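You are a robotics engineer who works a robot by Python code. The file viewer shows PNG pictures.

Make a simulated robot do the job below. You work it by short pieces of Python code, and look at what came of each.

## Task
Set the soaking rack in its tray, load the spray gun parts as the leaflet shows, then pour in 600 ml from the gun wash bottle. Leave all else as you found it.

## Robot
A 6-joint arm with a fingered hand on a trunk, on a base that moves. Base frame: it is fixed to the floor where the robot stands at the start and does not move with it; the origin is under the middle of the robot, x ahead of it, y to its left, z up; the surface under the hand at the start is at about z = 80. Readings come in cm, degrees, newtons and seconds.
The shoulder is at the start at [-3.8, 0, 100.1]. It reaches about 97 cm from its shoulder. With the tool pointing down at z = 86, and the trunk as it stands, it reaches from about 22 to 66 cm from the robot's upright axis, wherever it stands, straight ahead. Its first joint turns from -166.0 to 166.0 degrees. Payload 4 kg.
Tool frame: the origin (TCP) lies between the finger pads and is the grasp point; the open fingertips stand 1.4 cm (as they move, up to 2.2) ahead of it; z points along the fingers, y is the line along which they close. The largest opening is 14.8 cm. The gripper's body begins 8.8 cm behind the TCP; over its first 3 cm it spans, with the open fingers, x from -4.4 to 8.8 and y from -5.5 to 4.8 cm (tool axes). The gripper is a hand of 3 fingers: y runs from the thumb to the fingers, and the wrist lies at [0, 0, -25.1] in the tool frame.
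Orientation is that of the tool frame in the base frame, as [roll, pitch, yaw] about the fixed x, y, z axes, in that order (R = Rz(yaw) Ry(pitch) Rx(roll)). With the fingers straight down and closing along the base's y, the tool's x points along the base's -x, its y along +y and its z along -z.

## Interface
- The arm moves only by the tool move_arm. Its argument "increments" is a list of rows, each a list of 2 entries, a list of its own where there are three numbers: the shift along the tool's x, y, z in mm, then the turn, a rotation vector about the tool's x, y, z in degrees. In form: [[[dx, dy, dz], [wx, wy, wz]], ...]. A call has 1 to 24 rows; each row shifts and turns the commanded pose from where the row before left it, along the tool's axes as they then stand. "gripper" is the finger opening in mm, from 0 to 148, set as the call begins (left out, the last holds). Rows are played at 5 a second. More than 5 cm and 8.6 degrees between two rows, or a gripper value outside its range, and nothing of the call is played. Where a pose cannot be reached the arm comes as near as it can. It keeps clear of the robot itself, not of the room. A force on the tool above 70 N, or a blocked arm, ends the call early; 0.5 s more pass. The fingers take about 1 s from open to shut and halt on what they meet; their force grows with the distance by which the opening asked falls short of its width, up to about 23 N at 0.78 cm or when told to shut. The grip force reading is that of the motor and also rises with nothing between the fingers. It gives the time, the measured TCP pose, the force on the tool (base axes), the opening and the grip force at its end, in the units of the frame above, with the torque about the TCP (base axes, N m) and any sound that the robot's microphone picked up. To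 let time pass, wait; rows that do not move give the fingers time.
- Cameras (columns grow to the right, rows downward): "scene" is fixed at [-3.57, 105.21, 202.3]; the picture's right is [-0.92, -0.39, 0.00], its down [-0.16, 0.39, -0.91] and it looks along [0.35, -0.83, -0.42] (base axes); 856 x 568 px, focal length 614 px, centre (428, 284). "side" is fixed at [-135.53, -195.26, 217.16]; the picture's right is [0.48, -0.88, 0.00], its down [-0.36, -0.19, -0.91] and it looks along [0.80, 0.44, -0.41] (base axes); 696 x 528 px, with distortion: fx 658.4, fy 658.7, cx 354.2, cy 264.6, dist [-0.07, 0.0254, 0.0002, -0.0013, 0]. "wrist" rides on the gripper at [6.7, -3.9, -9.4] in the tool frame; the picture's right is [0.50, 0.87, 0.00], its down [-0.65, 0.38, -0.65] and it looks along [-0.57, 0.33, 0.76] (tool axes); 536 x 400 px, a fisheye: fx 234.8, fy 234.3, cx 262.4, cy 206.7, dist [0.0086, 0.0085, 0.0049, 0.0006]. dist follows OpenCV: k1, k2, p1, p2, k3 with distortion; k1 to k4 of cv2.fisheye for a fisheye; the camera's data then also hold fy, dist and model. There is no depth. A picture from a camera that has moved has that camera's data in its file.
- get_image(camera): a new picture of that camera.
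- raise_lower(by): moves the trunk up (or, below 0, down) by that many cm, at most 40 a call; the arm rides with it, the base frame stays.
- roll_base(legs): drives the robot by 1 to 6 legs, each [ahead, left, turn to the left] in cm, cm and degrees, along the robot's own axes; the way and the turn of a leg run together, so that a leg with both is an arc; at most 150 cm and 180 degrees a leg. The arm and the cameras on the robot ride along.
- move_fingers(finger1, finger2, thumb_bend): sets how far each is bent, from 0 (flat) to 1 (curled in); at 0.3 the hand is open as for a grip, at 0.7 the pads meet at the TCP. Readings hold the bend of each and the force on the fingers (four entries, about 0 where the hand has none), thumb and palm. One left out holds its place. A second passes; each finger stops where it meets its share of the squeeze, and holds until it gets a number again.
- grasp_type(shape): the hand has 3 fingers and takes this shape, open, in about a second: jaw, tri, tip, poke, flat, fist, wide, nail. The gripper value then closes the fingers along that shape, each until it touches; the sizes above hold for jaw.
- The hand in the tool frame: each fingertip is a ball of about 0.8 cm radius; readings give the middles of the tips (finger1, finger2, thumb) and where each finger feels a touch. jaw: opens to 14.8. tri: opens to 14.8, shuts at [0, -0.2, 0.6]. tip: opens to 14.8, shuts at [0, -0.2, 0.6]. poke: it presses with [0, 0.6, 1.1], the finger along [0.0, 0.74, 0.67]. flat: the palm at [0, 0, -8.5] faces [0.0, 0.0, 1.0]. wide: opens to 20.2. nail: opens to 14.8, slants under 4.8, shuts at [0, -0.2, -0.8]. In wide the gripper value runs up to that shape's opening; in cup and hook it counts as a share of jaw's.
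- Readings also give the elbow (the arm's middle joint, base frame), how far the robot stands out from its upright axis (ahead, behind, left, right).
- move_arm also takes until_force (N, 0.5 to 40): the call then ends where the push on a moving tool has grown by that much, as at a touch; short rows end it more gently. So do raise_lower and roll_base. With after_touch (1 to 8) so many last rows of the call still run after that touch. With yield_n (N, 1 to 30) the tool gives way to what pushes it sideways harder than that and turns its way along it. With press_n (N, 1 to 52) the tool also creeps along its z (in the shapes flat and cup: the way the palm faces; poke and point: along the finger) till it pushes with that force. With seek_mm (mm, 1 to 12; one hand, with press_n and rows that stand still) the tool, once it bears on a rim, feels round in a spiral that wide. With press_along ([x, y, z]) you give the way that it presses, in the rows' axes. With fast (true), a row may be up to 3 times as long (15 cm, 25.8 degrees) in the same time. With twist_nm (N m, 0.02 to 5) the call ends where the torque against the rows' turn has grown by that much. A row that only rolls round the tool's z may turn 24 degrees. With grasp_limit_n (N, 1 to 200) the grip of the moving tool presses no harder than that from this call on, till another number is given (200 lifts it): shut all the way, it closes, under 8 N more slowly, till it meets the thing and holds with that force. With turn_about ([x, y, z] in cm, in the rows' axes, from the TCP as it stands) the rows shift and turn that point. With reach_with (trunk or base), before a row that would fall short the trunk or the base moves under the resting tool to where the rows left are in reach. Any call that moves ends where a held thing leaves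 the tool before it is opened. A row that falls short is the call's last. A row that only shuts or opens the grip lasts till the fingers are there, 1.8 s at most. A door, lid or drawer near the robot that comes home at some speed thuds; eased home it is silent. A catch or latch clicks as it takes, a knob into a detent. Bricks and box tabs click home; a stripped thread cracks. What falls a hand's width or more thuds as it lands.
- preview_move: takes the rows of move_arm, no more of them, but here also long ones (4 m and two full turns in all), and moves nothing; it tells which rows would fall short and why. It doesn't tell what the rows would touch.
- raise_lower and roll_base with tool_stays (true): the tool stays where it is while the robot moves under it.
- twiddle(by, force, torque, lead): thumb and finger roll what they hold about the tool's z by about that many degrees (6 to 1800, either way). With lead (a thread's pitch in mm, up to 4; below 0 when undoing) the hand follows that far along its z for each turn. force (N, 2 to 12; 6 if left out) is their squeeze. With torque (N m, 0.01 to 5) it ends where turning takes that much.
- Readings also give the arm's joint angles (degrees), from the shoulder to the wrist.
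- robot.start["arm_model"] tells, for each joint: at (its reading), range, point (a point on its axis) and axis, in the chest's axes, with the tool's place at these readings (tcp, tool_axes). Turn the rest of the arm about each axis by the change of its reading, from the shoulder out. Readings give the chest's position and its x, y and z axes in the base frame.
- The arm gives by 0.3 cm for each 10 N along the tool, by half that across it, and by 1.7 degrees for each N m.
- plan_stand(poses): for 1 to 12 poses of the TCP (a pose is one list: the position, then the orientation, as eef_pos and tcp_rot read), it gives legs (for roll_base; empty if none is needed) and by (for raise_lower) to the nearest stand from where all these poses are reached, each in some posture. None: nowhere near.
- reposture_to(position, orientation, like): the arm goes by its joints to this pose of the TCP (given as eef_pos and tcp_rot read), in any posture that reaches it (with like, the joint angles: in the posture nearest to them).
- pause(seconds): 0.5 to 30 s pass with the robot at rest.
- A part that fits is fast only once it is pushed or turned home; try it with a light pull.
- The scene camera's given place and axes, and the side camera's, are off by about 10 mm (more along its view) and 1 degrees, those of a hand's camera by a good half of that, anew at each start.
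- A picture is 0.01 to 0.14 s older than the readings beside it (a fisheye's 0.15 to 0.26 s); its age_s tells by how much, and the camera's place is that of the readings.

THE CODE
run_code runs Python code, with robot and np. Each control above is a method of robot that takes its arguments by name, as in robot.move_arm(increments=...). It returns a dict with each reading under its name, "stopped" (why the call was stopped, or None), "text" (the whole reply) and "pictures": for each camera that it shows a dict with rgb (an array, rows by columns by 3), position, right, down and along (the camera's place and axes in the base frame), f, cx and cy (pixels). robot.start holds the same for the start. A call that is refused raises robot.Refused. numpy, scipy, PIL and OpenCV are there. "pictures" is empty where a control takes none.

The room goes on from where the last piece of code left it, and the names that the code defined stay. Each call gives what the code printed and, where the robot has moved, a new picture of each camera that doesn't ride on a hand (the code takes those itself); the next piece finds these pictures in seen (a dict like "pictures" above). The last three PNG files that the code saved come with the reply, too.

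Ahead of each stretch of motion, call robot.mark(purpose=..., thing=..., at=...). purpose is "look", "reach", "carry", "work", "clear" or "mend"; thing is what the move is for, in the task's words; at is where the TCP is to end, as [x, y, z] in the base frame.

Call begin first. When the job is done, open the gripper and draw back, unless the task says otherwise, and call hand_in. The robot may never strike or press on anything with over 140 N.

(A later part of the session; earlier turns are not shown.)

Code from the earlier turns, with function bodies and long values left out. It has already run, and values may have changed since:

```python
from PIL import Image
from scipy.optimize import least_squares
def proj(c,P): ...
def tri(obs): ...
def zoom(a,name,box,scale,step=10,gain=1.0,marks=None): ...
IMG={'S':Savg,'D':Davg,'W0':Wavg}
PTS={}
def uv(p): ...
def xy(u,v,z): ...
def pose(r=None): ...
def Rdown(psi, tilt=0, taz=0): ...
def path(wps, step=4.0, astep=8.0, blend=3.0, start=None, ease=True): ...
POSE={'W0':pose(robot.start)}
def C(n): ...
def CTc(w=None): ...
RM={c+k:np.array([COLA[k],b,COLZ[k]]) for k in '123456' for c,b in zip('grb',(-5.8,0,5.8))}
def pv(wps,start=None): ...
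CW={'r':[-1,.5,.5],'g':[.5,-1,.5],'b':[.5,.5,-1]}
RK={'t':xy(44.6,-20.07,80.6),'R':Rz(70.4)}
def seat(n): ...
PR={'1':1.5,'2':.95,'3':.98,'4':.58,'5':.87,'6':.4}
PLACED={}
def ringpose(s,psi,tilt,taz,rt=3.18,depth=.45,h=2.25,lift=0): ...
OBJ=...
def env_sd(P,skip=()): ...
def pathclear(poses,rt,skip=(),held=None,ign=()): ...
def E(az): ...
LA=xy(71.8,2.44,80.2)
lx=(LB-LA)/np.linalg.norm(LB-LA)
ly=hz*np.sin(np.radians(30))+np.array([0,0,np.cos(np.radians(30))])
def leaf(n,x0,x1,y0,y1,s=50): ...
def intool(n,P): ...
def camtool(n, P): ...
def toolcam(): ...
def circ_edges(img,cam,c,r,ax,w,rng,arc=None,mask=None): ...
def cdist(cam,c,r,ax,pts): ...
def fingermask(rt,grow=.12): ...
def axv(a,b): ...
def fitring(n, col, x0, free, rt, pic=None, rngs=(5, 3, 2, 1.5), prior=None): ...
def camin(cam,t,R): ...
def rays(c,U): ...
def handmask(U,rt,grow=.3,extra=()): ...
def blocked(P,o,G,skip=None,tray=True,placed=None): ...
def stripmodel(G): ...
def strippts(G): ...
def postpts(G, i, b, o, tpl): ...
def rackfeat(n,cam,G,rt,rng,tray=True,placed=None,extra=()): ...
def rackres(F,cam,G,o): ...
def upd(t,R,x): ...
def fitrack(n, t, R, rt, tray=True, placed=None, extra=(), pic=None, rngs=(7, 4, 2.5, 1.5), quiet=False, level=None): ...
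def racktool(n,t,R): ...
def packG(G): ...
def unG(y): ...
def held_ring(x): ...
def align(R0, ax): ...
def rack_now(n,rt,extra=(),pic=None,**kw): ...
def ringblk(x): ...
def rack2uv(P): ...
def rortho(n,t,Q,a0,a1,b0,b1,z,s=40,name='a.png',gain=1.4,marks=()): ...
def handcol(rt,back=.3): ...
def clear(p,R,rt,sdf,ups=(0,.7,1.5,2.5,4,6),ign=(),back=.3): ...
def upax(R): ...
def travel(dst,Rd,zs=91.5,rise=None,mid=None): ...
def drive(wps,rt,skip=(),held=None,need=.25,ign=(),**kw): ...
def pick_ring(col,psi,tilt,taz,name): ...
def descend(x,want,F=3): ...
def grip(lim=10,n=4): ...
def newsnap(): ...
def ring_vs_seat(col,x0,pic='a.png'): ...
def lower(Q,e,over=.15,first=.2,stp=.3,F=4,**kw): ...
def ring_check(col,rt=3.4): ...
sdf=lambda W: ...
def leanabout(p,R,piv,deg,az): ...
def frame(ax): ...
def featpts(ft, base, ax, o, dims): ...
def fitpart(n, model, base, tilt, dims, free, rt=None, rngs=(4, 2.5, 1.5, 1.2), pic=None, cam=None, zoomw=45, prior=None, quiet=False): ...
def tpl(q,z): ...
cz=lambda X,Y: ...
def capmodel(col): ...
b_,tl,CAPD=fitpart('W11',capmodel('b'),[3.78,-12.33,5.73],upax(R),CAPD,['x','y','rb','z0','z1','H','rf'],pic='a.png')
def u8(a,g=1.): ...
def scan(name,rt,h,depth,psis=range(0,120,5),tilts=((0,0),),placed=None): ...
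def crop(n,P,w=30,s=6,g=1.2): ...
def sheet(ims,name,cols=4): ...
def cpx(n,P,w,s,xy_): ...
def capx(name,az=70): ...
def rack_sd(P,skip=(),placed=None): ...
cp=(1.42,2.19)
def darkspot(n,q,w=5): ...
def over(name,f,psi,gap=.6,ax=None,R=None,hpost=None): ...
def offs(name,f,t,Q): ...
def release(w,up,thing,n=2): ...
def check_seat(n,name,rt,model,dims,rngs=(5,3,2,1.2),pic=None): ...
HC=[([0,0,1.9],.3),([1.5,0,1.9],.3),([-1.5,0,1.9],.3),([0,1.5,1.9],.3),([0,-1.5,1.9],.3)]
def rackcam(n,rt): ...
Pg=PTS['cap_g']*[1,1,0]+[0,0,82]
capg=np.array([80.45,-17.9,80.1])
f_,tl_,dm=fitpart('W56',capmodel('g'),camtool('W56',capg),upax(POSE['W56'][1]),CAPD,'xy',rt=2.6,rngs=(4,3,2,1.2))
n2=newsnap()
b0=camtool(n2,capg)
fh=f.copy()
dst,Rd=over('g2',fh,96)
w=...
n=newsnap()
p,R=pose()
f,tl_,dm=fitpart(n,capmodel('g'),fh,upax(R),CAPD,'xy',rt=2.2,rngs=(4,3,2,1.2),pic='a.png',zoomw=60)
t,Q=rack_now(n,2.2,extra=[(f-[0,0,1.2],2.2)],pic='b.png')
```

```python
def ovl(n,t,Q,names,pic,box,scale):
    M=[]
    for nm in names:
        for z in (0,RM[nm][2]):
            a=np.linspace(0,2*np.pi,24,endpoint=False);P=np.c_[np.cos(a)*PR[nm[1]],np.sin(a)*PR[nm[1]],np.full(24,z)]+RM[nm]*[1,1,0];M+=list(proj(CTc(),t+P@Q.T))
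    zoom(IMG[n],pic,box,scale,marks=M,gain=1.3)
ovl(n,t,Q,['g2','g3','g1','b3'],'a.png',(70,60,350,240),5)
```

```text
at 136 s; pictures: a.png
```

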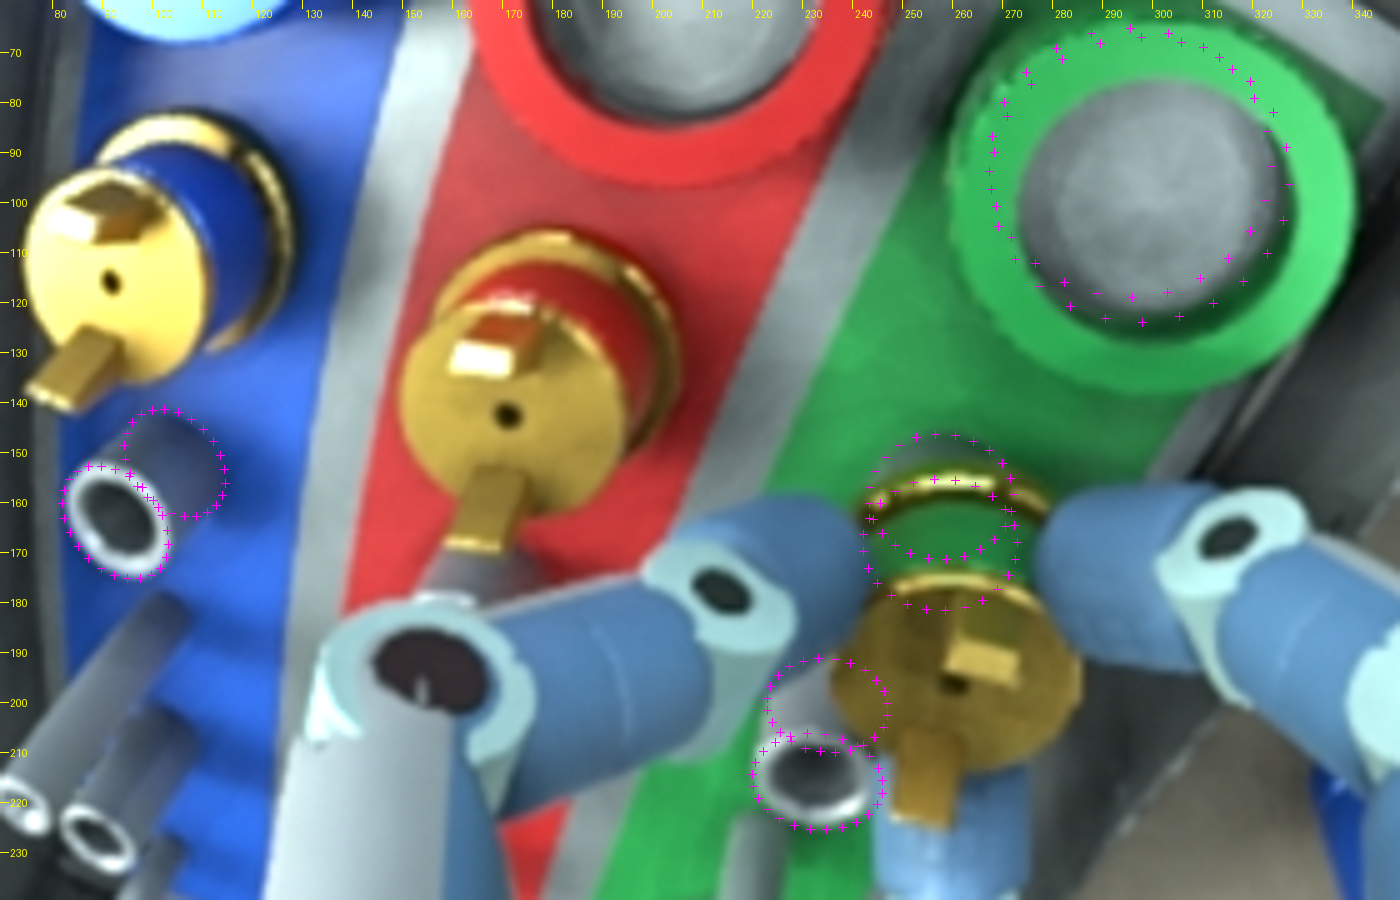

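```python
e=offs('g2',f,t,Q)
r=lower(Q,e,over=.2,first=.2,stp=.33,F=5)
n=newsnap();p,R=pose()
f,tl_,dm=fitpart(n,capmodel('g'),fh,upax(R),CAPD,'xy',rt=2.2,rngs=(4,3,2,1.2))
t,Q=rack_now(n,2.2,extra=[(f-[0,0,1.2],2.2)],pic='b.png')
print(offs('g2',f,t,Q))
# the nozzles, from the pictures so far
for nm in ('noz_g','noz_r','noz_b'):
    L=[];P=PTS[nm]
    for n_ in IMG:
        if n_[0]!='W':continue
        c=C(n_);d=P-c['position'];q=proj(c,P)[0]
        if 10<q[0]<526 and 10<q[1]<390 and np.hypot(*(q-[262,206]))<270: L.append((round(np.linalg.norm(d)),n_,q.round().tolist()))
    print(nm,sorted(L)[:10])
```

```text
t 138.6 pos [ 41.87 -32.26  83.06] uv [ 50.38 -15.99] psi 96.4 zax [0.001, 0.003, -1.0] F [0.6, -0.3, 1.1] T [0.0, 0.06, -0.02] w 2.57 gf 10.3 ff [10.0, 9.6, 0.0, 0.1, 9.5, 0.0] q [35.8, 9.4, 0.0, 126.2, 11.6, 35.9, -21.2] STOP: stopped in row 8: the force on the tool changed by as much as was asked; the commanded pose now lies on the row's line, as far along as the tool got
   > touch: [[1.31, 0.87, 0.46], [-1.17, 0.8, 0.51], [0.02, -1.42, 0.46]]
   > joints allow a turn about the tool's z of: [190.0, -150.0]
   > stops so far: 1
   > stopped in row 8: the force on the tool changed by as much as was asked; the commanded pose now lies on the row's line, as far along as the tool got
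went down 1.92 of 1.97
W60 {'x': -0.028, 'y': 0.02} n 53 med 0.13 sd [0.01 0.01]
W60 rack fit: n 164 posts 38 med 0.01 sd [0.02 0.01 0.02 0.19 0.16 0.06]
rack at [ 35.01 -34.23  80.68] [ 44.61 -20.19] yaw 70.29 slope a 0.01 b 0.02
[ 0.05 -0.01  0.23]
noz_g [(22, 'W30', [413.0, 266.0]), (23, 'W28', [402.0, 239.0]), (23, 'W60', [431.0, 259.0]), (24, 'W59', [423.0, 243.0]), (25, 'W31', [116.0, 250.0]), (25, 'W32', [112.0, 257.0]), (28, 'W9', [70.0, 283.0]), (30, 'W10', [85.0, 244.0]), (30, 'W39', [138.0, 314.0]), (30, 'W8', [85.0, 251.0])]
noz_r [(22, 'W60', [463.0, 231.0]), (23, 'W59', [453.0, 216.0]), (25, 'W30', [435.0, 270.0]), (26, 'W28', [424.0, 246.0]), (26, 'W31', [148.0, 266.0]), (26, 'W32', [145.0, 273.0]), (30, 'W9', [93.0, 299.0]), (31, 'W38', [171.0, 312.0]), (31, 'W39', [168.0, 320.0]), (31, 'W58', [15.0, 248.0])]
noz_b [(17, 'W57', [76.0, 22.0]), (29, 'W2', [340.0, 282.0]), (33, 'W3', [340.0, 326.0]), (33, 'W4', [343.0, 339.0]), (33, 'W5', [340.0, 327.0]), (36, 'W56', [346.0, 269.0]), (38, 'W1', [315.0, 249.0]), (38, 'W32', [285.0, 325.0]), (39, 'W31', [286.0, 320.0]), (41, 'W39', [309.0, 331.0])]
at 139 s; pictures: scene, side, b.png
```

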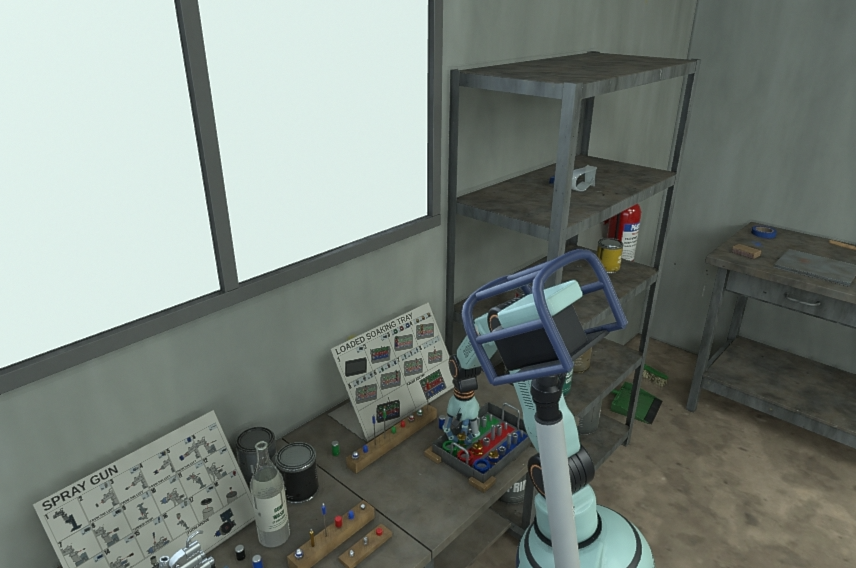

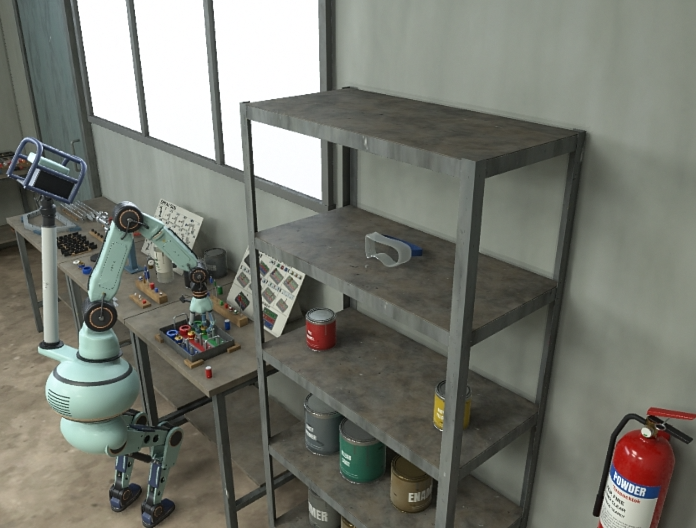

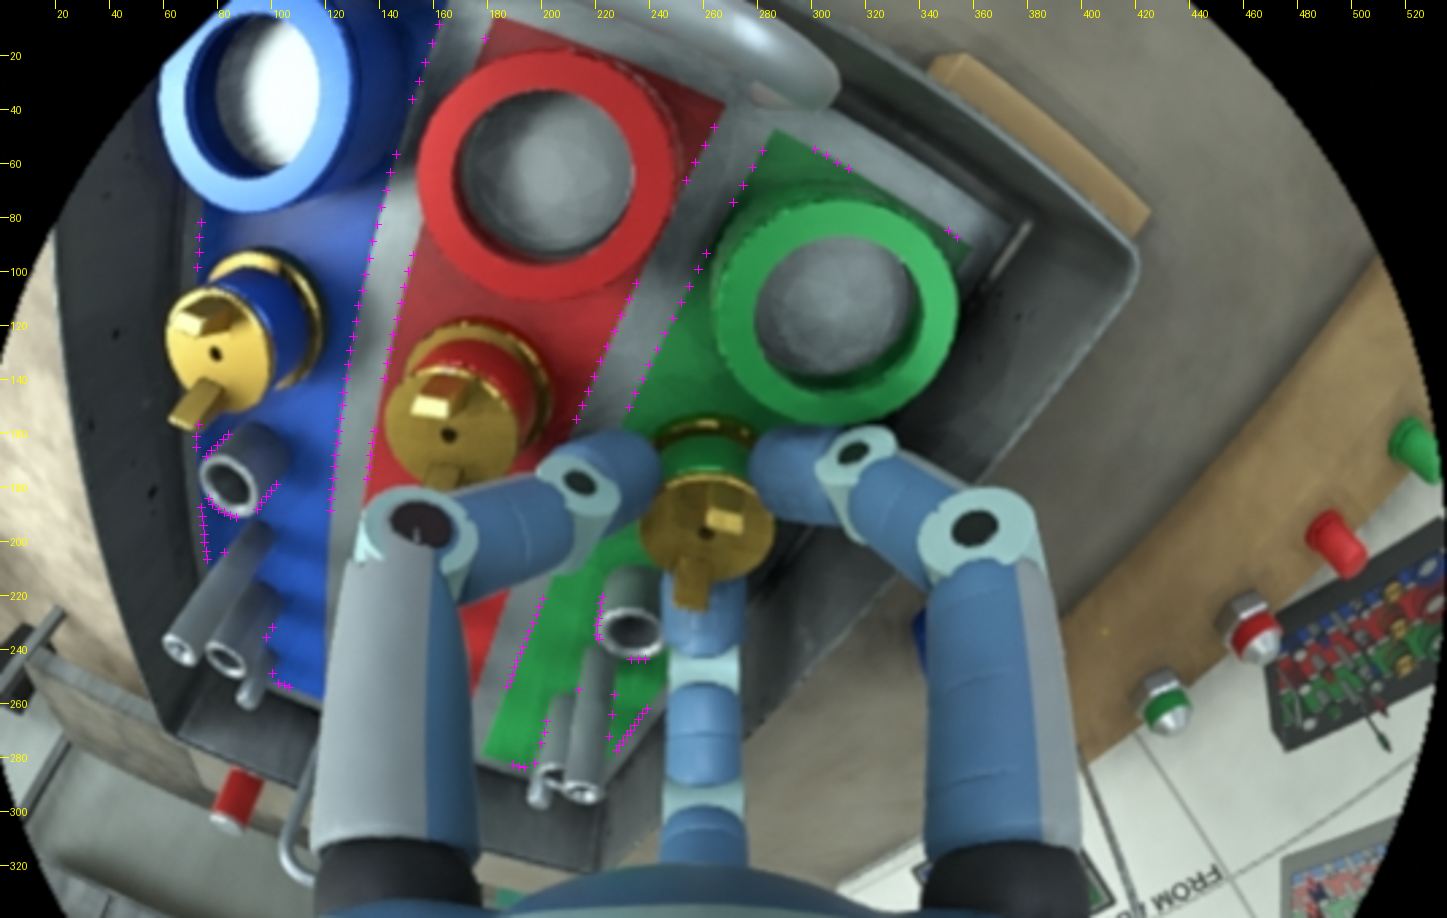

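```python
ims=[crop(n_,PTS[nm],w_,180/w_,1.25) for nm,n_,w_ in (('noz_b','W57',24),('noz_b','W58',24),('noz_g','W60',20),('noz_r','W60',20),('noz_g','W30',20),('noz_r','W31',20),('noz_b','W2',16),('noz_g','W59',20))]
sheet(ims,'a.png')
# the leaflet's step 5 and top views
for n_ in ('W30','W28','W31','W32','W37','W36','W60','W56','W38'):
    c=C(n_);print(n_,c['position'].round(),proj(c,LA+np.array([20])*lx+15*ly).round())
print(LA,lx,ly)
```

```text
W30 [ 42. -49.  92.] [[318. 394.]]
W28 [ 42. -49.  95.] [[315. 369.]]
W31 [ 35. -31.  94.] [[ 54. 330.]]
W32 [ 35. -31.  93.] [[ 50. 336.]]
W37 [ 36. -62.  92.] [[422. 374.]]
W36 [ 36. -62.  95.] [[416. 356.]]
W60 [ 41. -24.  94.] [[483. 355.]]
W56 [ 36. -16. 103.] [[154. 343.]]
W38 [ 30. -28.  94.] [[109. 380.]]
[ 68.3  -22.26  80.2 ] [-0.37 -0.93  0.  ] [ 0.47 -0.18  0.87]
at 139 s; pictures: a.png
```

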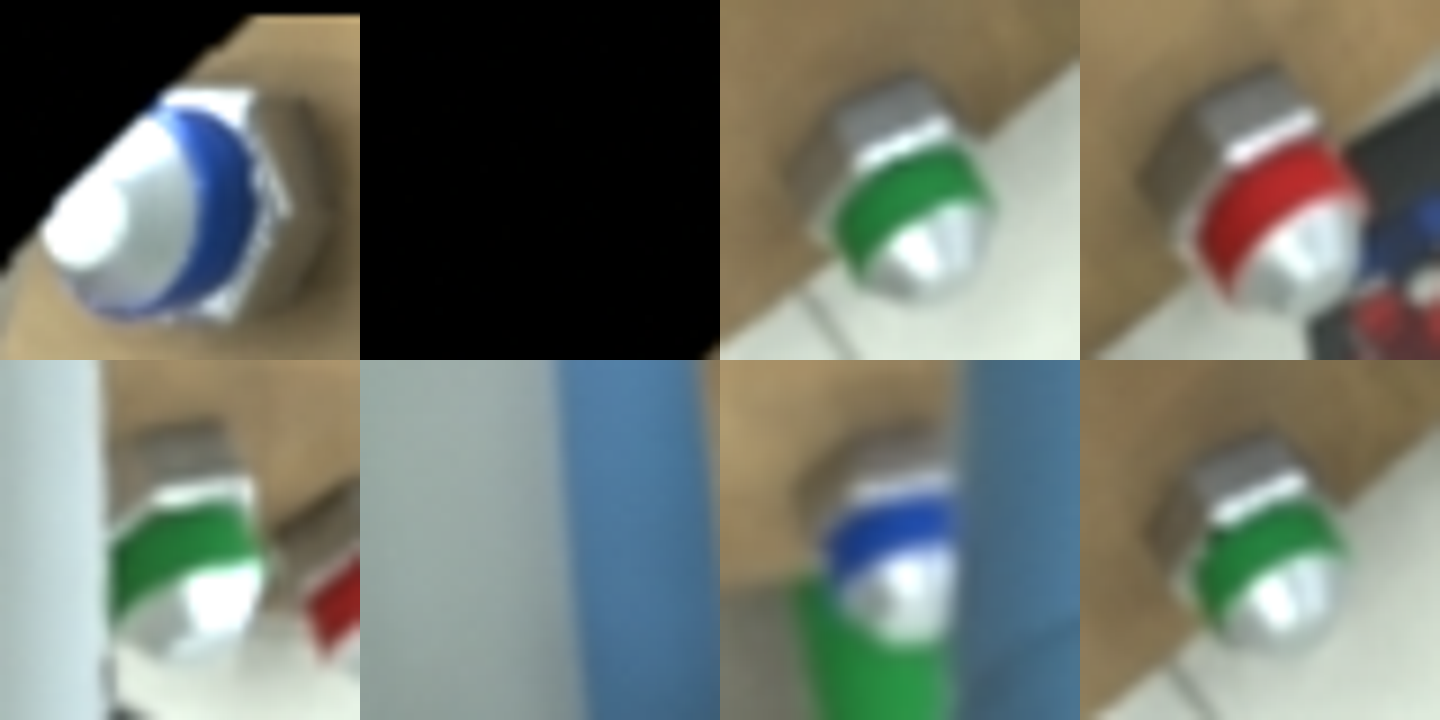

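```python
NOZD=dict(rb=.88,z0=.7,z1=1.4,rt_=.35,H=2.25)
def nozmodel(col,cone=True):
    w=np.array(CW[col],float)
    m=[(('c','rb','z0','near'),w),(('c','rb','z1','near'),-w),(('s','rb','z0','z1'),None)]
    return m
for n_,nm in (('W57','noz_b'),('W60','noz_r'),('W60','noz_g'),('W59','noz_r'),('W59','noz_g'),('W30','noz_g')):
    p,R=POSE[n_];b0=camtool(n_,PTS[nm]*[1,1,0]+[0,0,82.95])
    # keep the foot on the block's top: slide along the world's x,y only
    up=R.T@[0,0,1.]
    f_,tl_,dm=fitpart(n_,nozmodel(nm[-1]),b0,upax(R),NOZD,['x','y','rb','z1'],rngs=(4,3,2,1.2),pic='%s_%s.png'%(n_,nm),zoomw=25)
    print('   ',p+R@f_,uv(p+R@f_))
sheet([Image.open(x).resize((450,450)) for x in ('W57_noz_b.png','W60_noz_r.png','W60_noz_g.png','W59_noz_r.png','W59_noz_g.png','W30_noz_g.png')],'a.png',3)
```

```text
W57 {'x': 4.191, 'y': -14.805, 'rb': 0.728, 'z1': 1.462} n 61 med 0.17 sd [0.01 0.02 0.01 0.02]
    [ 66.18 -11.89  83.02] [66.25 11.47 83.02]
W60 {'x': 5.885, 'y': 16.953, 'rb': 0.844, 'z1': 1.383} n 64 med 0.14 sd [0.01 0.04 0.02 0.02]
    [ 59.76 -33.65  82.86] [ 67.67 -11.18  82.86]
W60 {'x': 1.863, 'y': 17.209, 'rb': 0.833, 'z1': 1.374} n 64 med 0.15 sd [0.02 0.04 0.02 0.02]
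    [ 58.39 -37.44  82.85] [ 67.67 -15.21  82.85]
W59 {'x': 6.006, 'y': 16.261, 'rb': 0.788, 'z1': 1.389} n 65 med 0.13 sd [0.01 0.03 0.02 0.02]
    [ 59.34 -33.32  83.1 ] [ 67.16 -11.02  83.1 ]
W59 {'x': 2.051, 'y': 16.559, 'rb': 0.8, 'z1': 1.37} n 65 med 0.18 sd [0.02 0.04 0.02 0.02]
    [ 58.03 -37.06  83.1 ] [ 67.2  -14.98  83.1 ]
W30 {'x': 0.701, 'y': 14.825, 'rb': 0.743, 'z1': 1.376} n 63 med 0.12 sd [0.02 0.03 0.02 0.02]
    [ 58.   -36.1   83.25] [ 66.85 -14.08  83.25]
at 139 s; pictures: W59_noz_g.png, W30_noz_g.png, a.png
```

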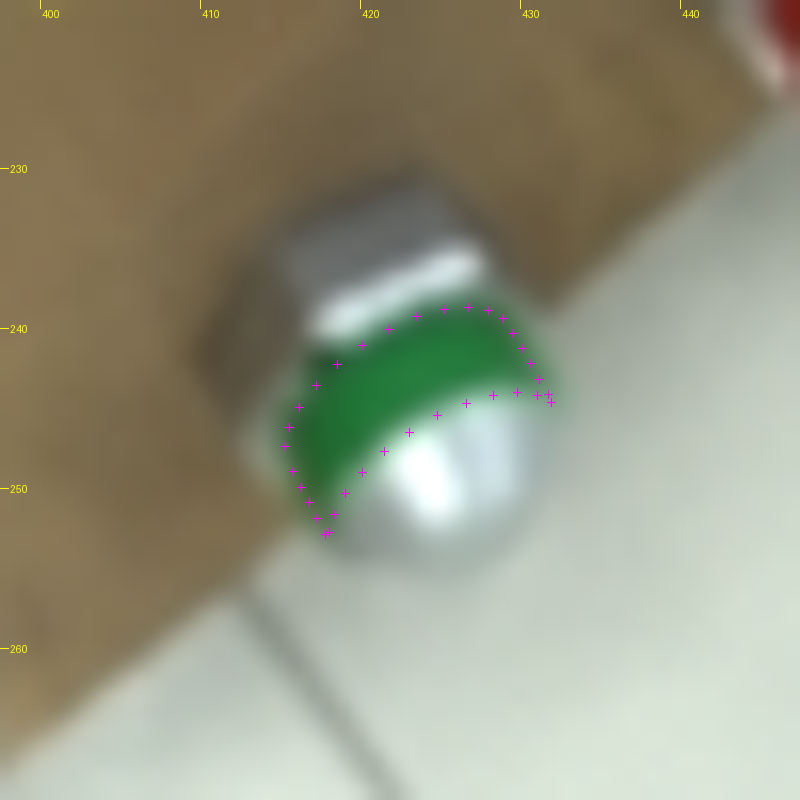

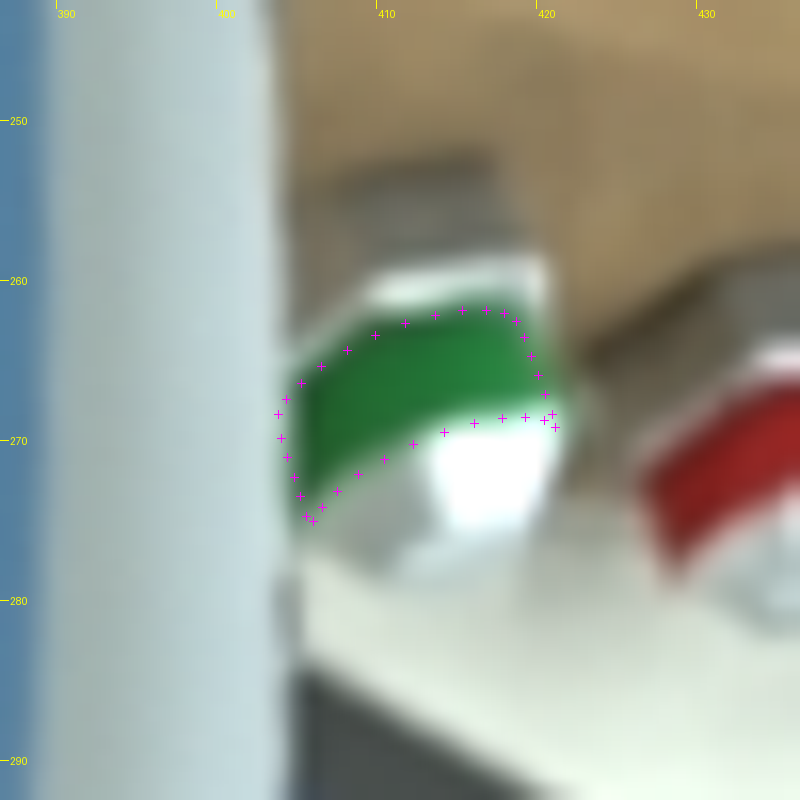

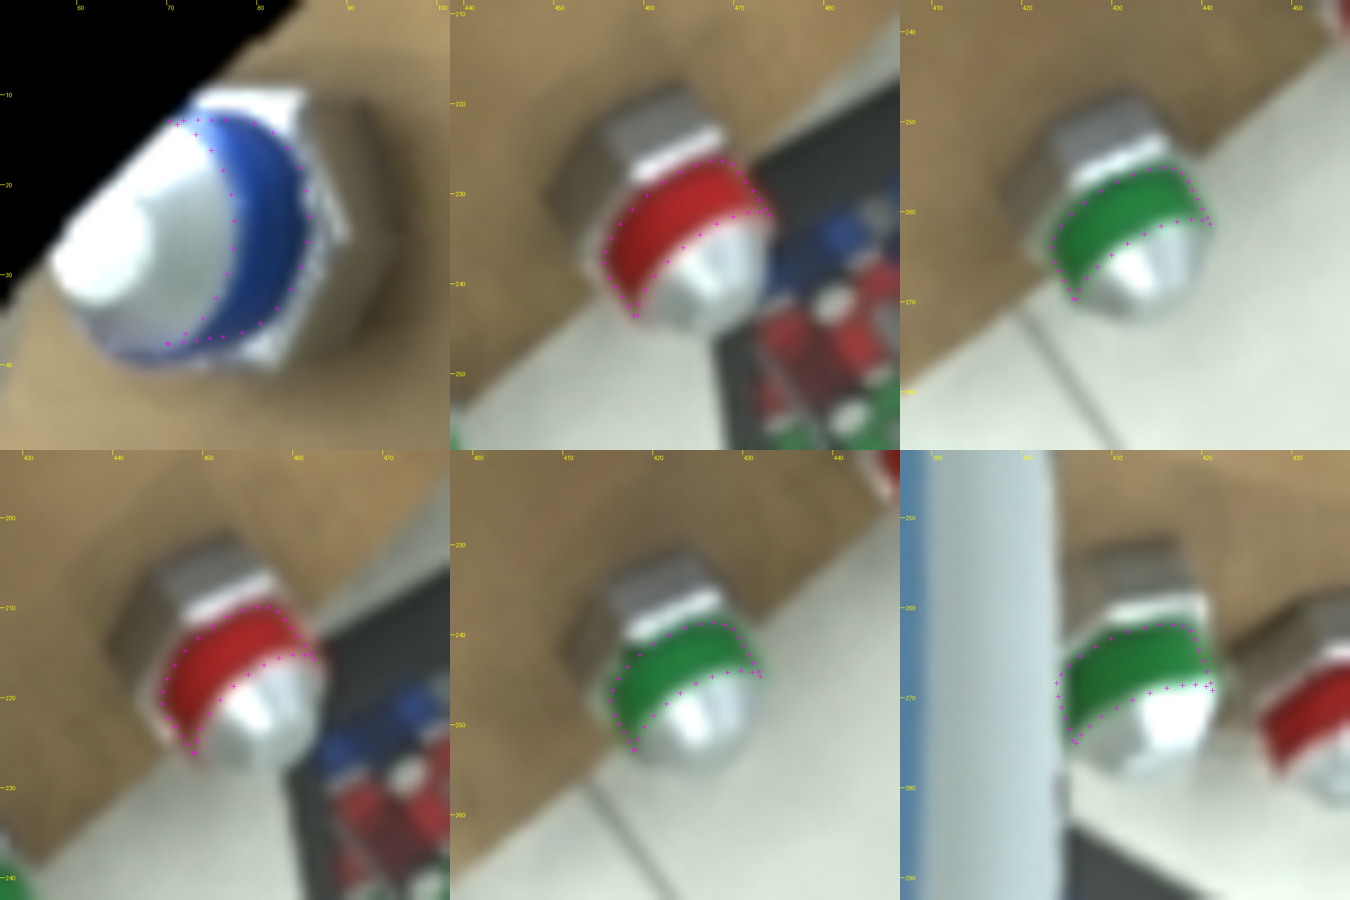

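```python
PLACED['g2']=cp
for k_ in ('b2','r2','g2'): PLACED[k_]=(1.42,2.39)
HORN={'b2':70,'r2':76,'g2':78}
def capx(name):
    s=seat(name);az=HORN[name];return [(s+k*E(az)*.95+[0,0,2.4],s+k*E(az)*1.15+[0,0,3.4],.38) for k in(1,-1)]
def gpose(c,psi,tilt=0,taz=0):
    # c: where the middle of the three tip balls is to be
    R=Rdown(psi,tilt,taz);return np.array(c,float)-R@[0,0,.6],R
def scan2(name,rt,z,psis=range(0,120,4),tilts=((0,0),),placed=None,ups=(0,.7,1.5,2.5,4,6)):
    return [(clear(*gpose(seat(name)+[0,0,z],psi,t,az),rt,lambda W:rack_sd(W,(name,),placed),ups=ups,ign=('plate',)),psi,t,az) for psi in psis for t,az in tilts]
tl=[(0,0)]+[(t,az) for t in (5,10) for az in range(10,360,30)]
nz=(1.05,4.0)
for name,pl in (('b3',{}),('g3',{}),('r3',{}),('r3',{'b3':nz,'g3':nz}),('g3',{'r3':nz}),('b3',{'r3':nz})):
    o=scan2(name,1.9,3.2,tilts=tl,placed={**PLACED,**pl})
    for t in (0,5,10):
        b=sorted([x for x in o if x[2]==t],key=lambda x:-x[0][0])[:3];print(name,list(pl),t,b)
```

```text
b3 [] 0 [((0.12, 'b2', 't0'), 36, 0, 0), ((0.01, 'b4', '21'), 40, 0, 0), ((-0.01, 'b2', '10'), 108, 0, 0)]
b3 [] 5 [((0.18, 'b2', 't0'), 36, 5, 220), ((0.17, 'b2', 't0'), 36, 5, 190), ((0.17, 'b4', '20'), 36, 5, 250)]
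b3 [] 10 [((0.21, 'b4', '20'), 36, 10, 220), ((0.21, 'b2', '10'), 104, 10, 310), ((0.2, 'b2', 't0'), 36, 10, 190)]
g3 [] 0 [((0.04, 'g2', '10'), 104, 0, 0), ((-0.01, 'g4', '21'), 100, 0, 0), ((-0.03, 'wfar', '1back'), 32, 0, 0)]
g3 [] 5 [((0.14, 'wfar', '1back'), 32, 5, 190), ((0.14, 'wfar', '1back'), 36, 5, 160), ((0.13, 'wfar', '1back'), 36, 5, 130)]
g3 [] 10 [((0.22, 'wfar', '1back'), 36, 10, 190), ((0.2, 'g2', 'tback'), 36, 10, 160), ((0.19, 'g2', 'tback'), 36, 10, 130)]
r3 [] 0 [((0.2, 'r2', 't0'), 36, 0, 0), ((0.06, 'r2', 't0'), 32, 0, 0), ((0.06, 'r2', '10'), 104, 0, 0)]
r3 [] 5 [((0.25, 'r2', 't0'), 36, 5, 190), ((0.22, 'r2', 't0'), 36, 5, 160), ((0.21, 'r4', '20'), 36, 5, 220)]
r3 [] 10 [((0.27, 'r4', '20'), 36, 10, 190), ((0.21, 'r4', '20'), 36, 10, 220), ((0.21, 'r4', '20'), 40, 10, 100)]
r3 ['b3', 'g3'] 0 [((0.2, 'r2', 't0'), 36, 0, 0), ((0.06, 'r2', 't0'), 32, 0, 0), ((0.06, 'r2', '10'), 104, 0, 0)]
r3 ['b3', 'g3'] 5 [((0.25, 'r2', 't0'), 36, 5, 190), ((0.22, 'r2', 't0'), 36, 5, 160), ((0.21, 'r4', '20'), 36, 5, 220)]
r3 ['b3', 'g3'] 10 [((0.27, 'r4', '20'), 36, 10, 190), ((0.21, 'r4', '20'), 36, 10, 220), ((0.21, 'r4', '20'), 40, 10, 100)]
g3 ['r3'] 0 [((0.04, 'g2', '10'), 104, 0, 0), ((-0.01, 'g4', '21'), 100, 0, 0), ((-0.03, 'wfar', '1back'), 32, 0, 0)]
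g3 ['r3'] 5 [((0.14, 'wfar', '1back'), 32, 5, 190), ((0.14, 'wfar', '1back'), 36, 5, 160), ((0.13, 'wfar', '1back'), 36, 5, 130)]
g3 ['r3'] 10 [((0.22, 'wfar', '1back'), 36, 10, 190), ((0.2, 'g2', 'tback'), 36, 10, 160), ((0.19, 'g2', 'tback'), 36, 10, 130)]
b3 ['r3'] 0 [((0.12, 'b2', 't0'), 36, 0, 0), ((0.01, 'b4', '21'), 40, 0, 0), ((-0.01, 'b2', '10'), 108, 0, 0)]
b3 ['r3'] 5 [((0.18, 'b2', 't0'), 36, 5, 220), ((0.17, 'b2', 't0'), 36, 5, 190), ((0.17, 'b4', '20'), 36, 5, 250)]
b3 ['r3'] 10 [((0.21, 'b4', '20'), 36, 10, 220), ((0.21, 'b2', '10'), 104, 10, 310), ((0.2, 'b2', 't0'), 36, 10, 190)]
at 139 s; pictures: none, as the robot has not moved
```

```python
NZ={'noz_r':np.array([58.75,-33.15,82.95]),'noz_g':np.array([57.43,-36.75,82.95]),'noz_b':np.array([66.5,-11.8,82.95])}
for psi in (150,154,157,160,164):
    print(psi,clear(*gpose(NZ['noz_r']+[0,0,1.3],psi),2.15,lambda W:env_sd(W,('noz_r',)),ign=('block',)))
r=release(32,4.2,'green air cap')
n1=newsnap()
p,R=pose();dst=NZ['noz_r']+[0,0,5.0]
w=[(p+[1.2,-.2,2.3],Rdown(106)),(dst+[-3,0,1.5],Rdown(152)),(dst,Rdown(158))]
robot.mark(purpose='reach',thing='red fluid nozzle',at=[58.75,-33.15,84.9])
r=drive(w,2.6,extra=3,gripper=23,need=.25)
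n=newsnap();p,R=pose()
Image.fromarray(u8(IMG[n])).resize((1072,800),Image.BICUBIC).save('w.png')
NOZD['rb']=.8
b0=camtool(n,NZ['noz_r']);f,tl_,dm=fitpart(n,nozmodel('r'),b0,upax(R),NOZD,['x','y','rb','z1'],rt=2.2,rngs=(7,5,3,2,1.2),pic='a.png',zoomw=50)
print(n,b0,f,p+R@f)
Image.fromarray(u8(IMG[n1])).resize((1072,800),Image.BICUBIC).save('b.png')
```

```text
150 (-0.16, 'valve_r', '1back')
154 (0.05, 'valve_r', '10')
157 (0.06, 'noz_g', 't0')
160 (-0.09, 'noz_g', 't0')
164 (-0.28, 'noz_g', 't0')
t 140.5 pos [ 41.71 -32.41  87.25] uv [ 50.28 -16.19] psi 96.4 zax [0.001, 0.003, -1.0] F [-0.7, -0.4, 0.9] T [0.01, 0.01, -0.01] w 3.33 gf 0.1 ff [0.0, 0.0, 0.1, 0.0, 0.0, 0.0] q [36.9, 4.6, 0.0, 124.2, 10.3, 42.6, -20.5] STOP: None
   > joints allow a turn about the tool's z of: [190.0, -150.0]
   > stops so far: 1
clearance (1.17, 'noz_g', 'ttip', 8) rows 9
t 143.1 pos [ 58.69 -32.96  87.93] uv [ 66.42 -10.9 ] psi 157.9 zax [0.001, 0.001, -1.0] F [0.1, -0.5, 0.1] T [0.02, -0.03, 0.03] w 2.42 gf 0.0 ff [0.0, 0.1, 0.0, 0.0, 0.1, 0.1] q [25.9, 21.9, 0.0, 92.8, 6.0, 55.1, -67.0] STOP: None
   > mean force: [0.39, 0.21, -0.21]
   > joints allow a turn about the tool's z of: [240.0, -100.0]
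   > stops so far: 1
W62 {'x': -0.33, 'y': -0.123, 'rb': 0.628, 'z1': 1.486} n 63 med 0.13 sd [0.02 0.01 0.02 0.03]
W62 [-0.36  0.09  4.98] [-0.33 -0.12  4.98] [ 58.8  -33.29  82.95]
at 143 s; pictures: scene, side, w.png, a.png, b.png
```

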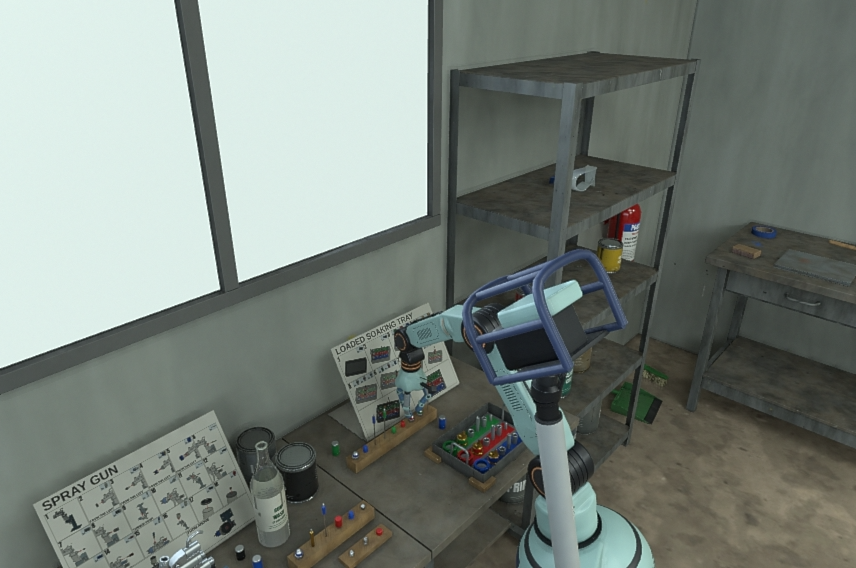

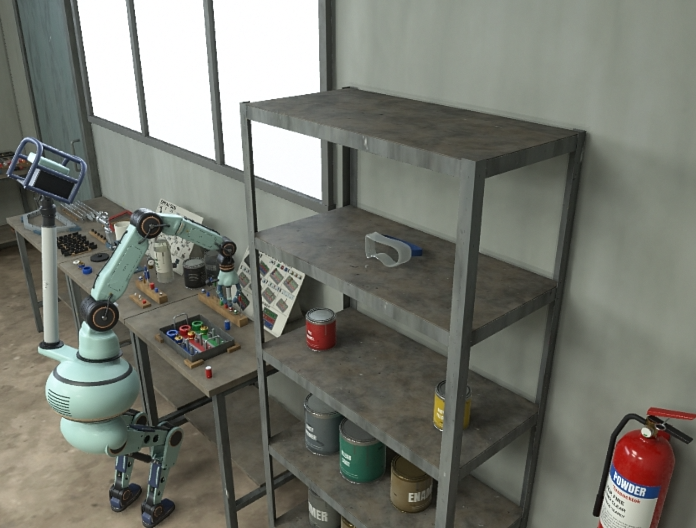

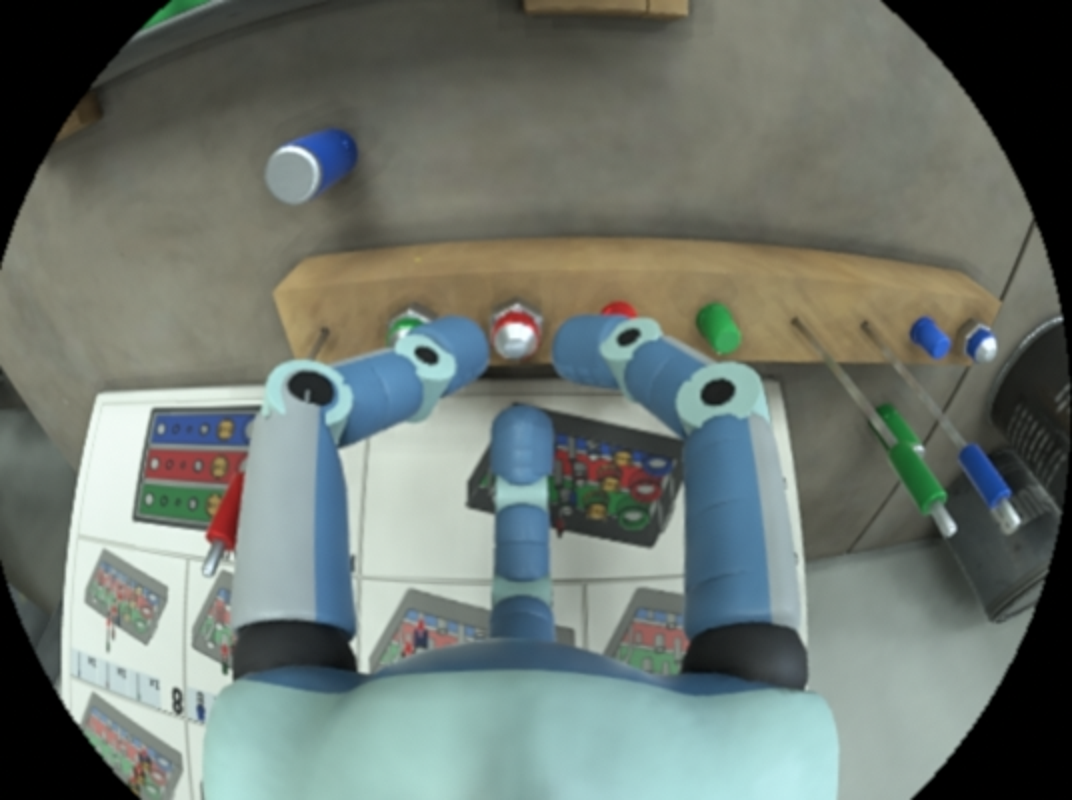

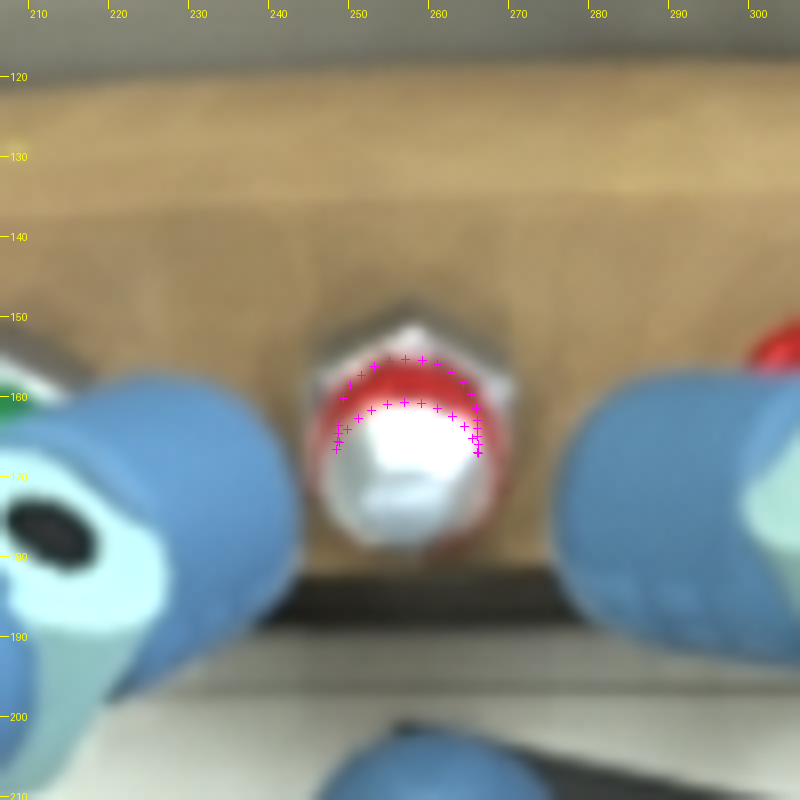

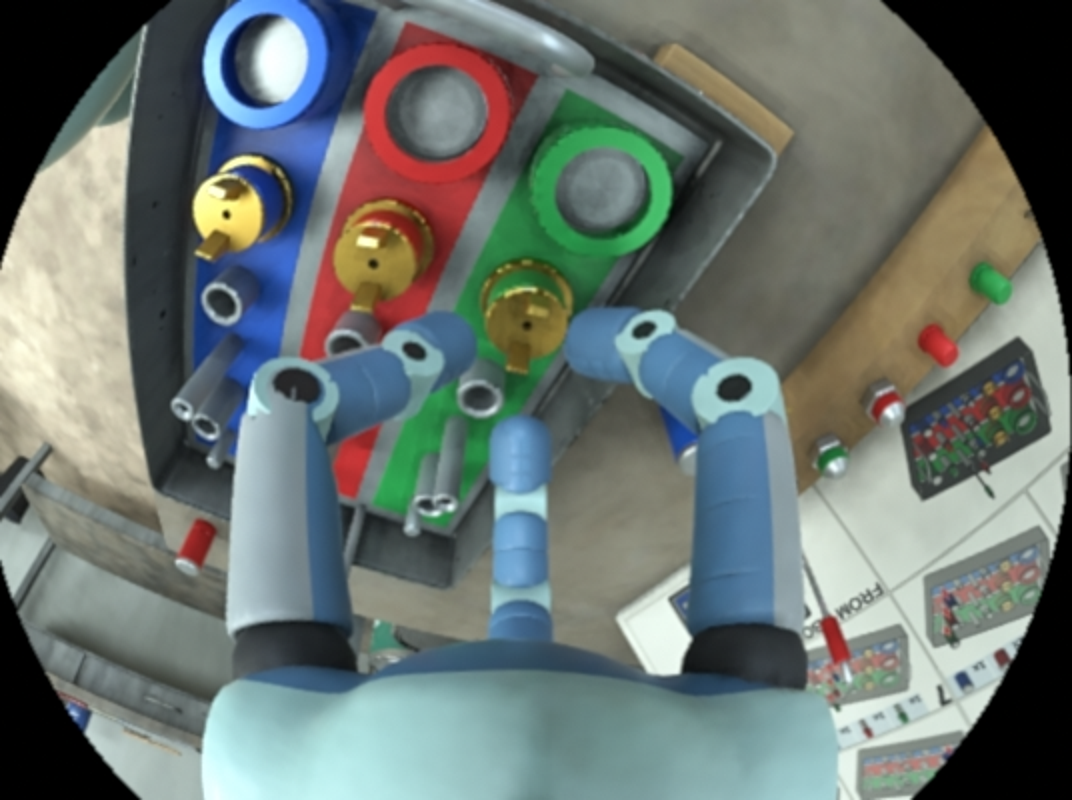

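```python
def nozpts(base,ax,az_vec,D,what='hbc'):
    e1=az_vec-ax*(az_vec@ax);e1/=np.linalg.norm(e1);e2=np.cross(ax,e1);P=[]
    cir=lambda r_,z,n=24:[base+ax*z+r_*(np.cos(a)*e1+np.sin(a)*e2) for a in np.linspace(0,2*np.pi,n,endpoint=False)]
    if 'h' in what:
        for z in (0,D['z0']): P+=cir(D['rh'],z,6)
    if 'b' in what: P+=cir(D['rb'],D['z0'])+cir(D['rb'],D['z1'])
    if 'c' in what: P+=cir(D['rt_'],D['H'],10)
    return np.array(P)
# hex corners picked by hand: (view, pixel, corner azimuth, top/bottom)
O=[('W62',(258.2,151.8),160,1),('W62',(270.3,158.7),100,1),('W62',(246.0,158.2),220,1),('W62',(258.2,147.8),160,0)]
for n_,c0 in (('W60',(463,231)),('W61',None)):
    q=proj(C(n_),NZ['noz_r']+[0,0,1])[0].round().astype(int);zoom(IMG[n_],n_+'.png',(q[0]-18,q[1]-18,q[0]+18,q[1]+18),20,step=5,gain=1.2)
zoom(IMG['W62'],'c.png',(239,144,275,180),20,step=5,gain=1.0)
sheet([Image.open(x) for x in ('W60.png','W61.png')],'a.png',2)
```

```text
at 143 s; pictures: W61.png, c.png, a.png
```

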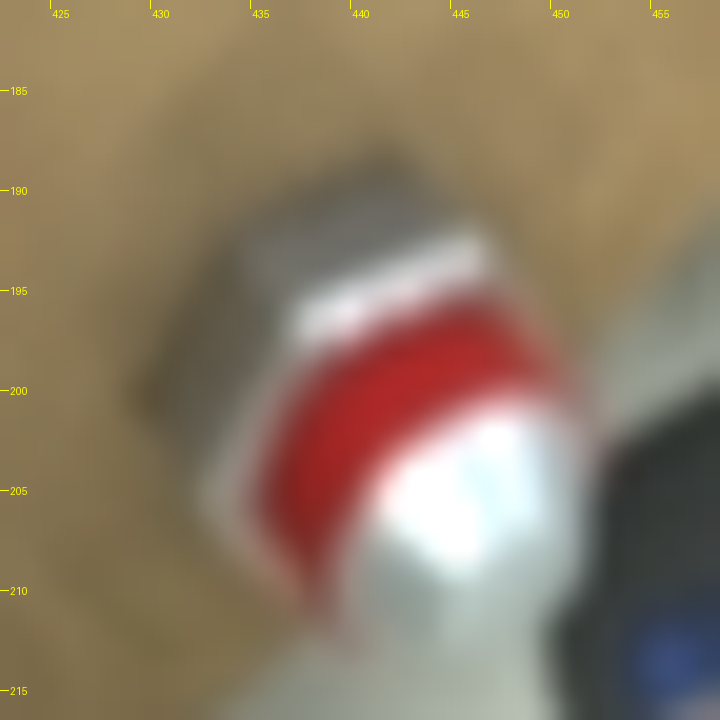

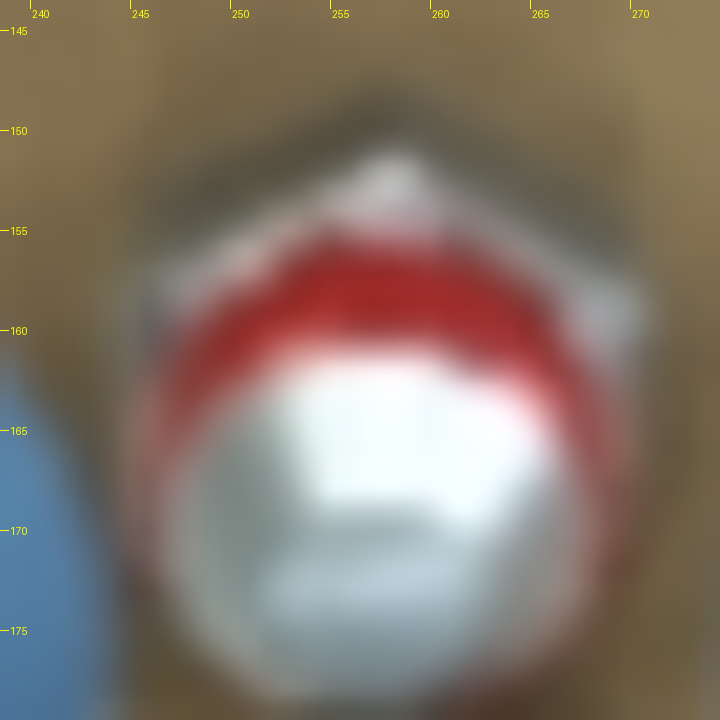

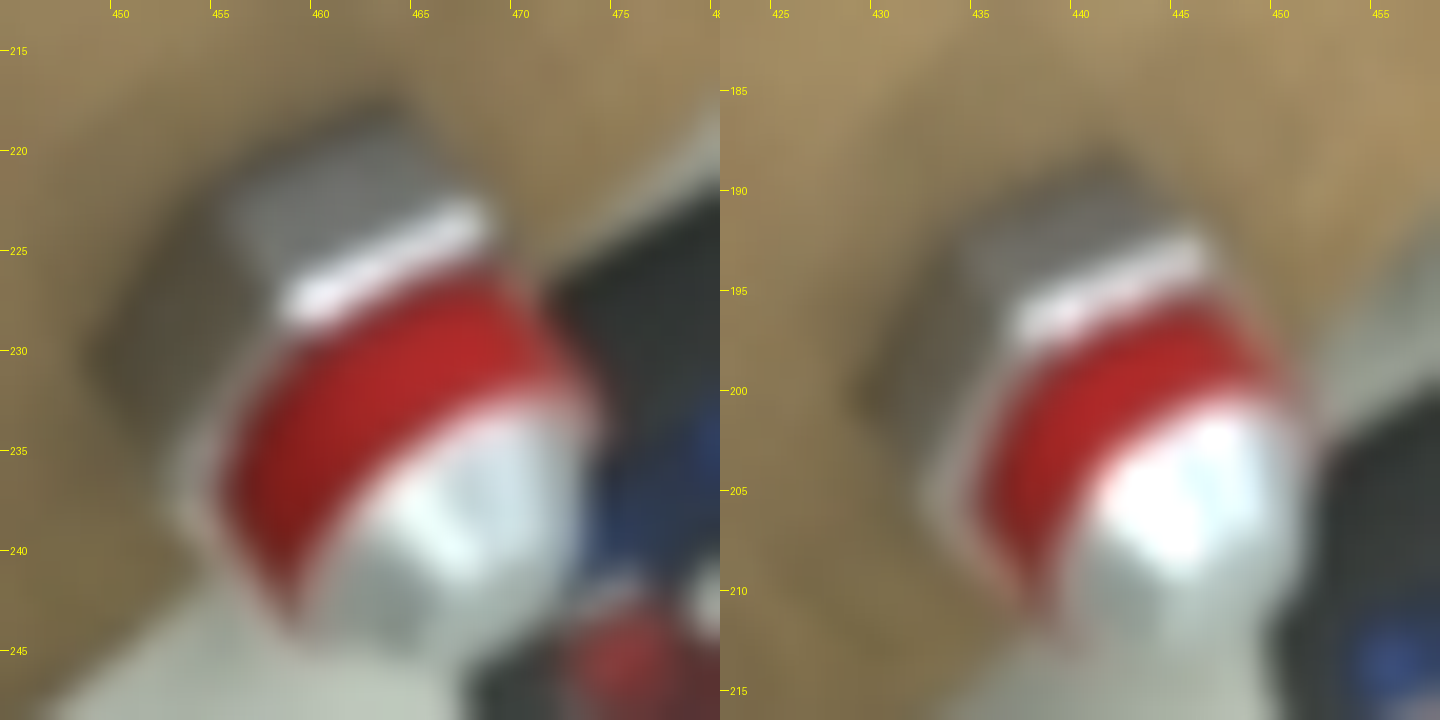

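```python
def worldcam(n,rt):
    k=dict(rackcam(n,rt));k['position']=RK['t']+RK['R']@k['position']
    for a in('right','down','along'):k[a]=RK['R']@k[a]
    return k
cams={'W60':worldcam('W60',2.2),'W61':worldcam('W61',2.7),'W62':C('W62')}
O=[('W60',(469,222.5),-60,1),('W60',(458.3,227.2),0,1),('W60',(452.8,237.3),60,1),('W60',(463.7,217.2),-60,0),('W60',(454.5,222),0,0),('W60',(448.3,231),60,0),
   ('W61',(446.8,192.5),-60,1),('W61',(437.2,196),0,1),('W61',(432.3,205.7),60,1),('W61',(441.7,187.5),-60,0),('W61',(433.7,191.8),0,0),('W61',(428.7,200.3),60,0),
   ('W62',(258,151.2),0,1),('W62',(271,158.3),-60,1),('W62',(244.5,158.2),60,1),('W62',(258,147.3),0,0)]
def fh_(x): return np.concatenate([proj(cams[n_],x[:3]+x[3]*E(x[5]+a)+[0,0,x[4]*t_])[0]-q for n_,q,a,t_ in O])
s=least_squares(fh_,[58.8,-33.2,82.95,1.05,.7,160]);print(s.x,np.abs(s.fun).max(),s.fun.round(1))
foot=s.x[:3];print(camtool('W62',foot))
D=dict(rh=s.x[3],z0=s.x[4],rb=.85,z1=s.x[4]+.68,rt_=.4,H=s.x[4]+1.4)
for n_ in ('W60','W62'):
    M=proj(cams[n_],nozpts(foot,np.array([0,0,1.]),E(s.x[5]),D));q=M.mean(0).round().astype(int);zoom(IMG[n_],n_+'.png',(q[0]-20,q[1]-20,q[0]+20,q[1]+20),18,step=5,marks=M)
sheet([Image.open(x) for x in ('W60.png','W62.png')],'a.png',2)
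# needle tops
for nm,a,b in (('r',('W62',(104,286)),('W61',(424,340))),):
    print(nm,tri([(cams[a[0]],np.array(a[1])),(cams[b[0]],np.array(b[1]))]))
zoom(IMG['W62'],'b.png',(90,220,150,300),9,step=5);zoom(IMG['W61'],'c.png',(395,270,445,350),9,step=5)
```

```text
W60 rack fit: n 162 posts 38 med 0.01 sd [0.02 0.01 0.02 0.19 0.16 0.07]
rack at [ 35.01 -34.23  80.68] [ 44.61 -20.19] yaw 70.29 slope a 0.01 b 0.01
W61 rack fit: n 238 posts 55 med 0.02 sd [0.02 0.01 0.02 0.23 0.2  0.07]
rack at [ 34.96 -34.27  81.03] [ 44.58 -20.25] yaw 70.23 slope a 0.00 b 0.21
[ 58.58 -33.03  83.38   1.06   0.69 157.67] 2.8977666206649815 [-1.3  0.7 -0.9  1.3 -1.4  0.3 -0.4  0.1 -1.3  0.5 -0.8  0.6 -1.5  0.  -1.1  1.1 -0.7  0.4 -0.2  0.5 -1.3  0.6 -0.6  1.   2.5  0.7  2.6  0.4  2.9  0.4  2.5
  0.2]
[-0.16  0.03  4.54]
r (array([ 55.9 , -39.76,  94.16]), [array([ 1.1, -0.7]), array([-0.3,  0.7])])
at 143 s; pictures: a.png, b.png, c.png
```

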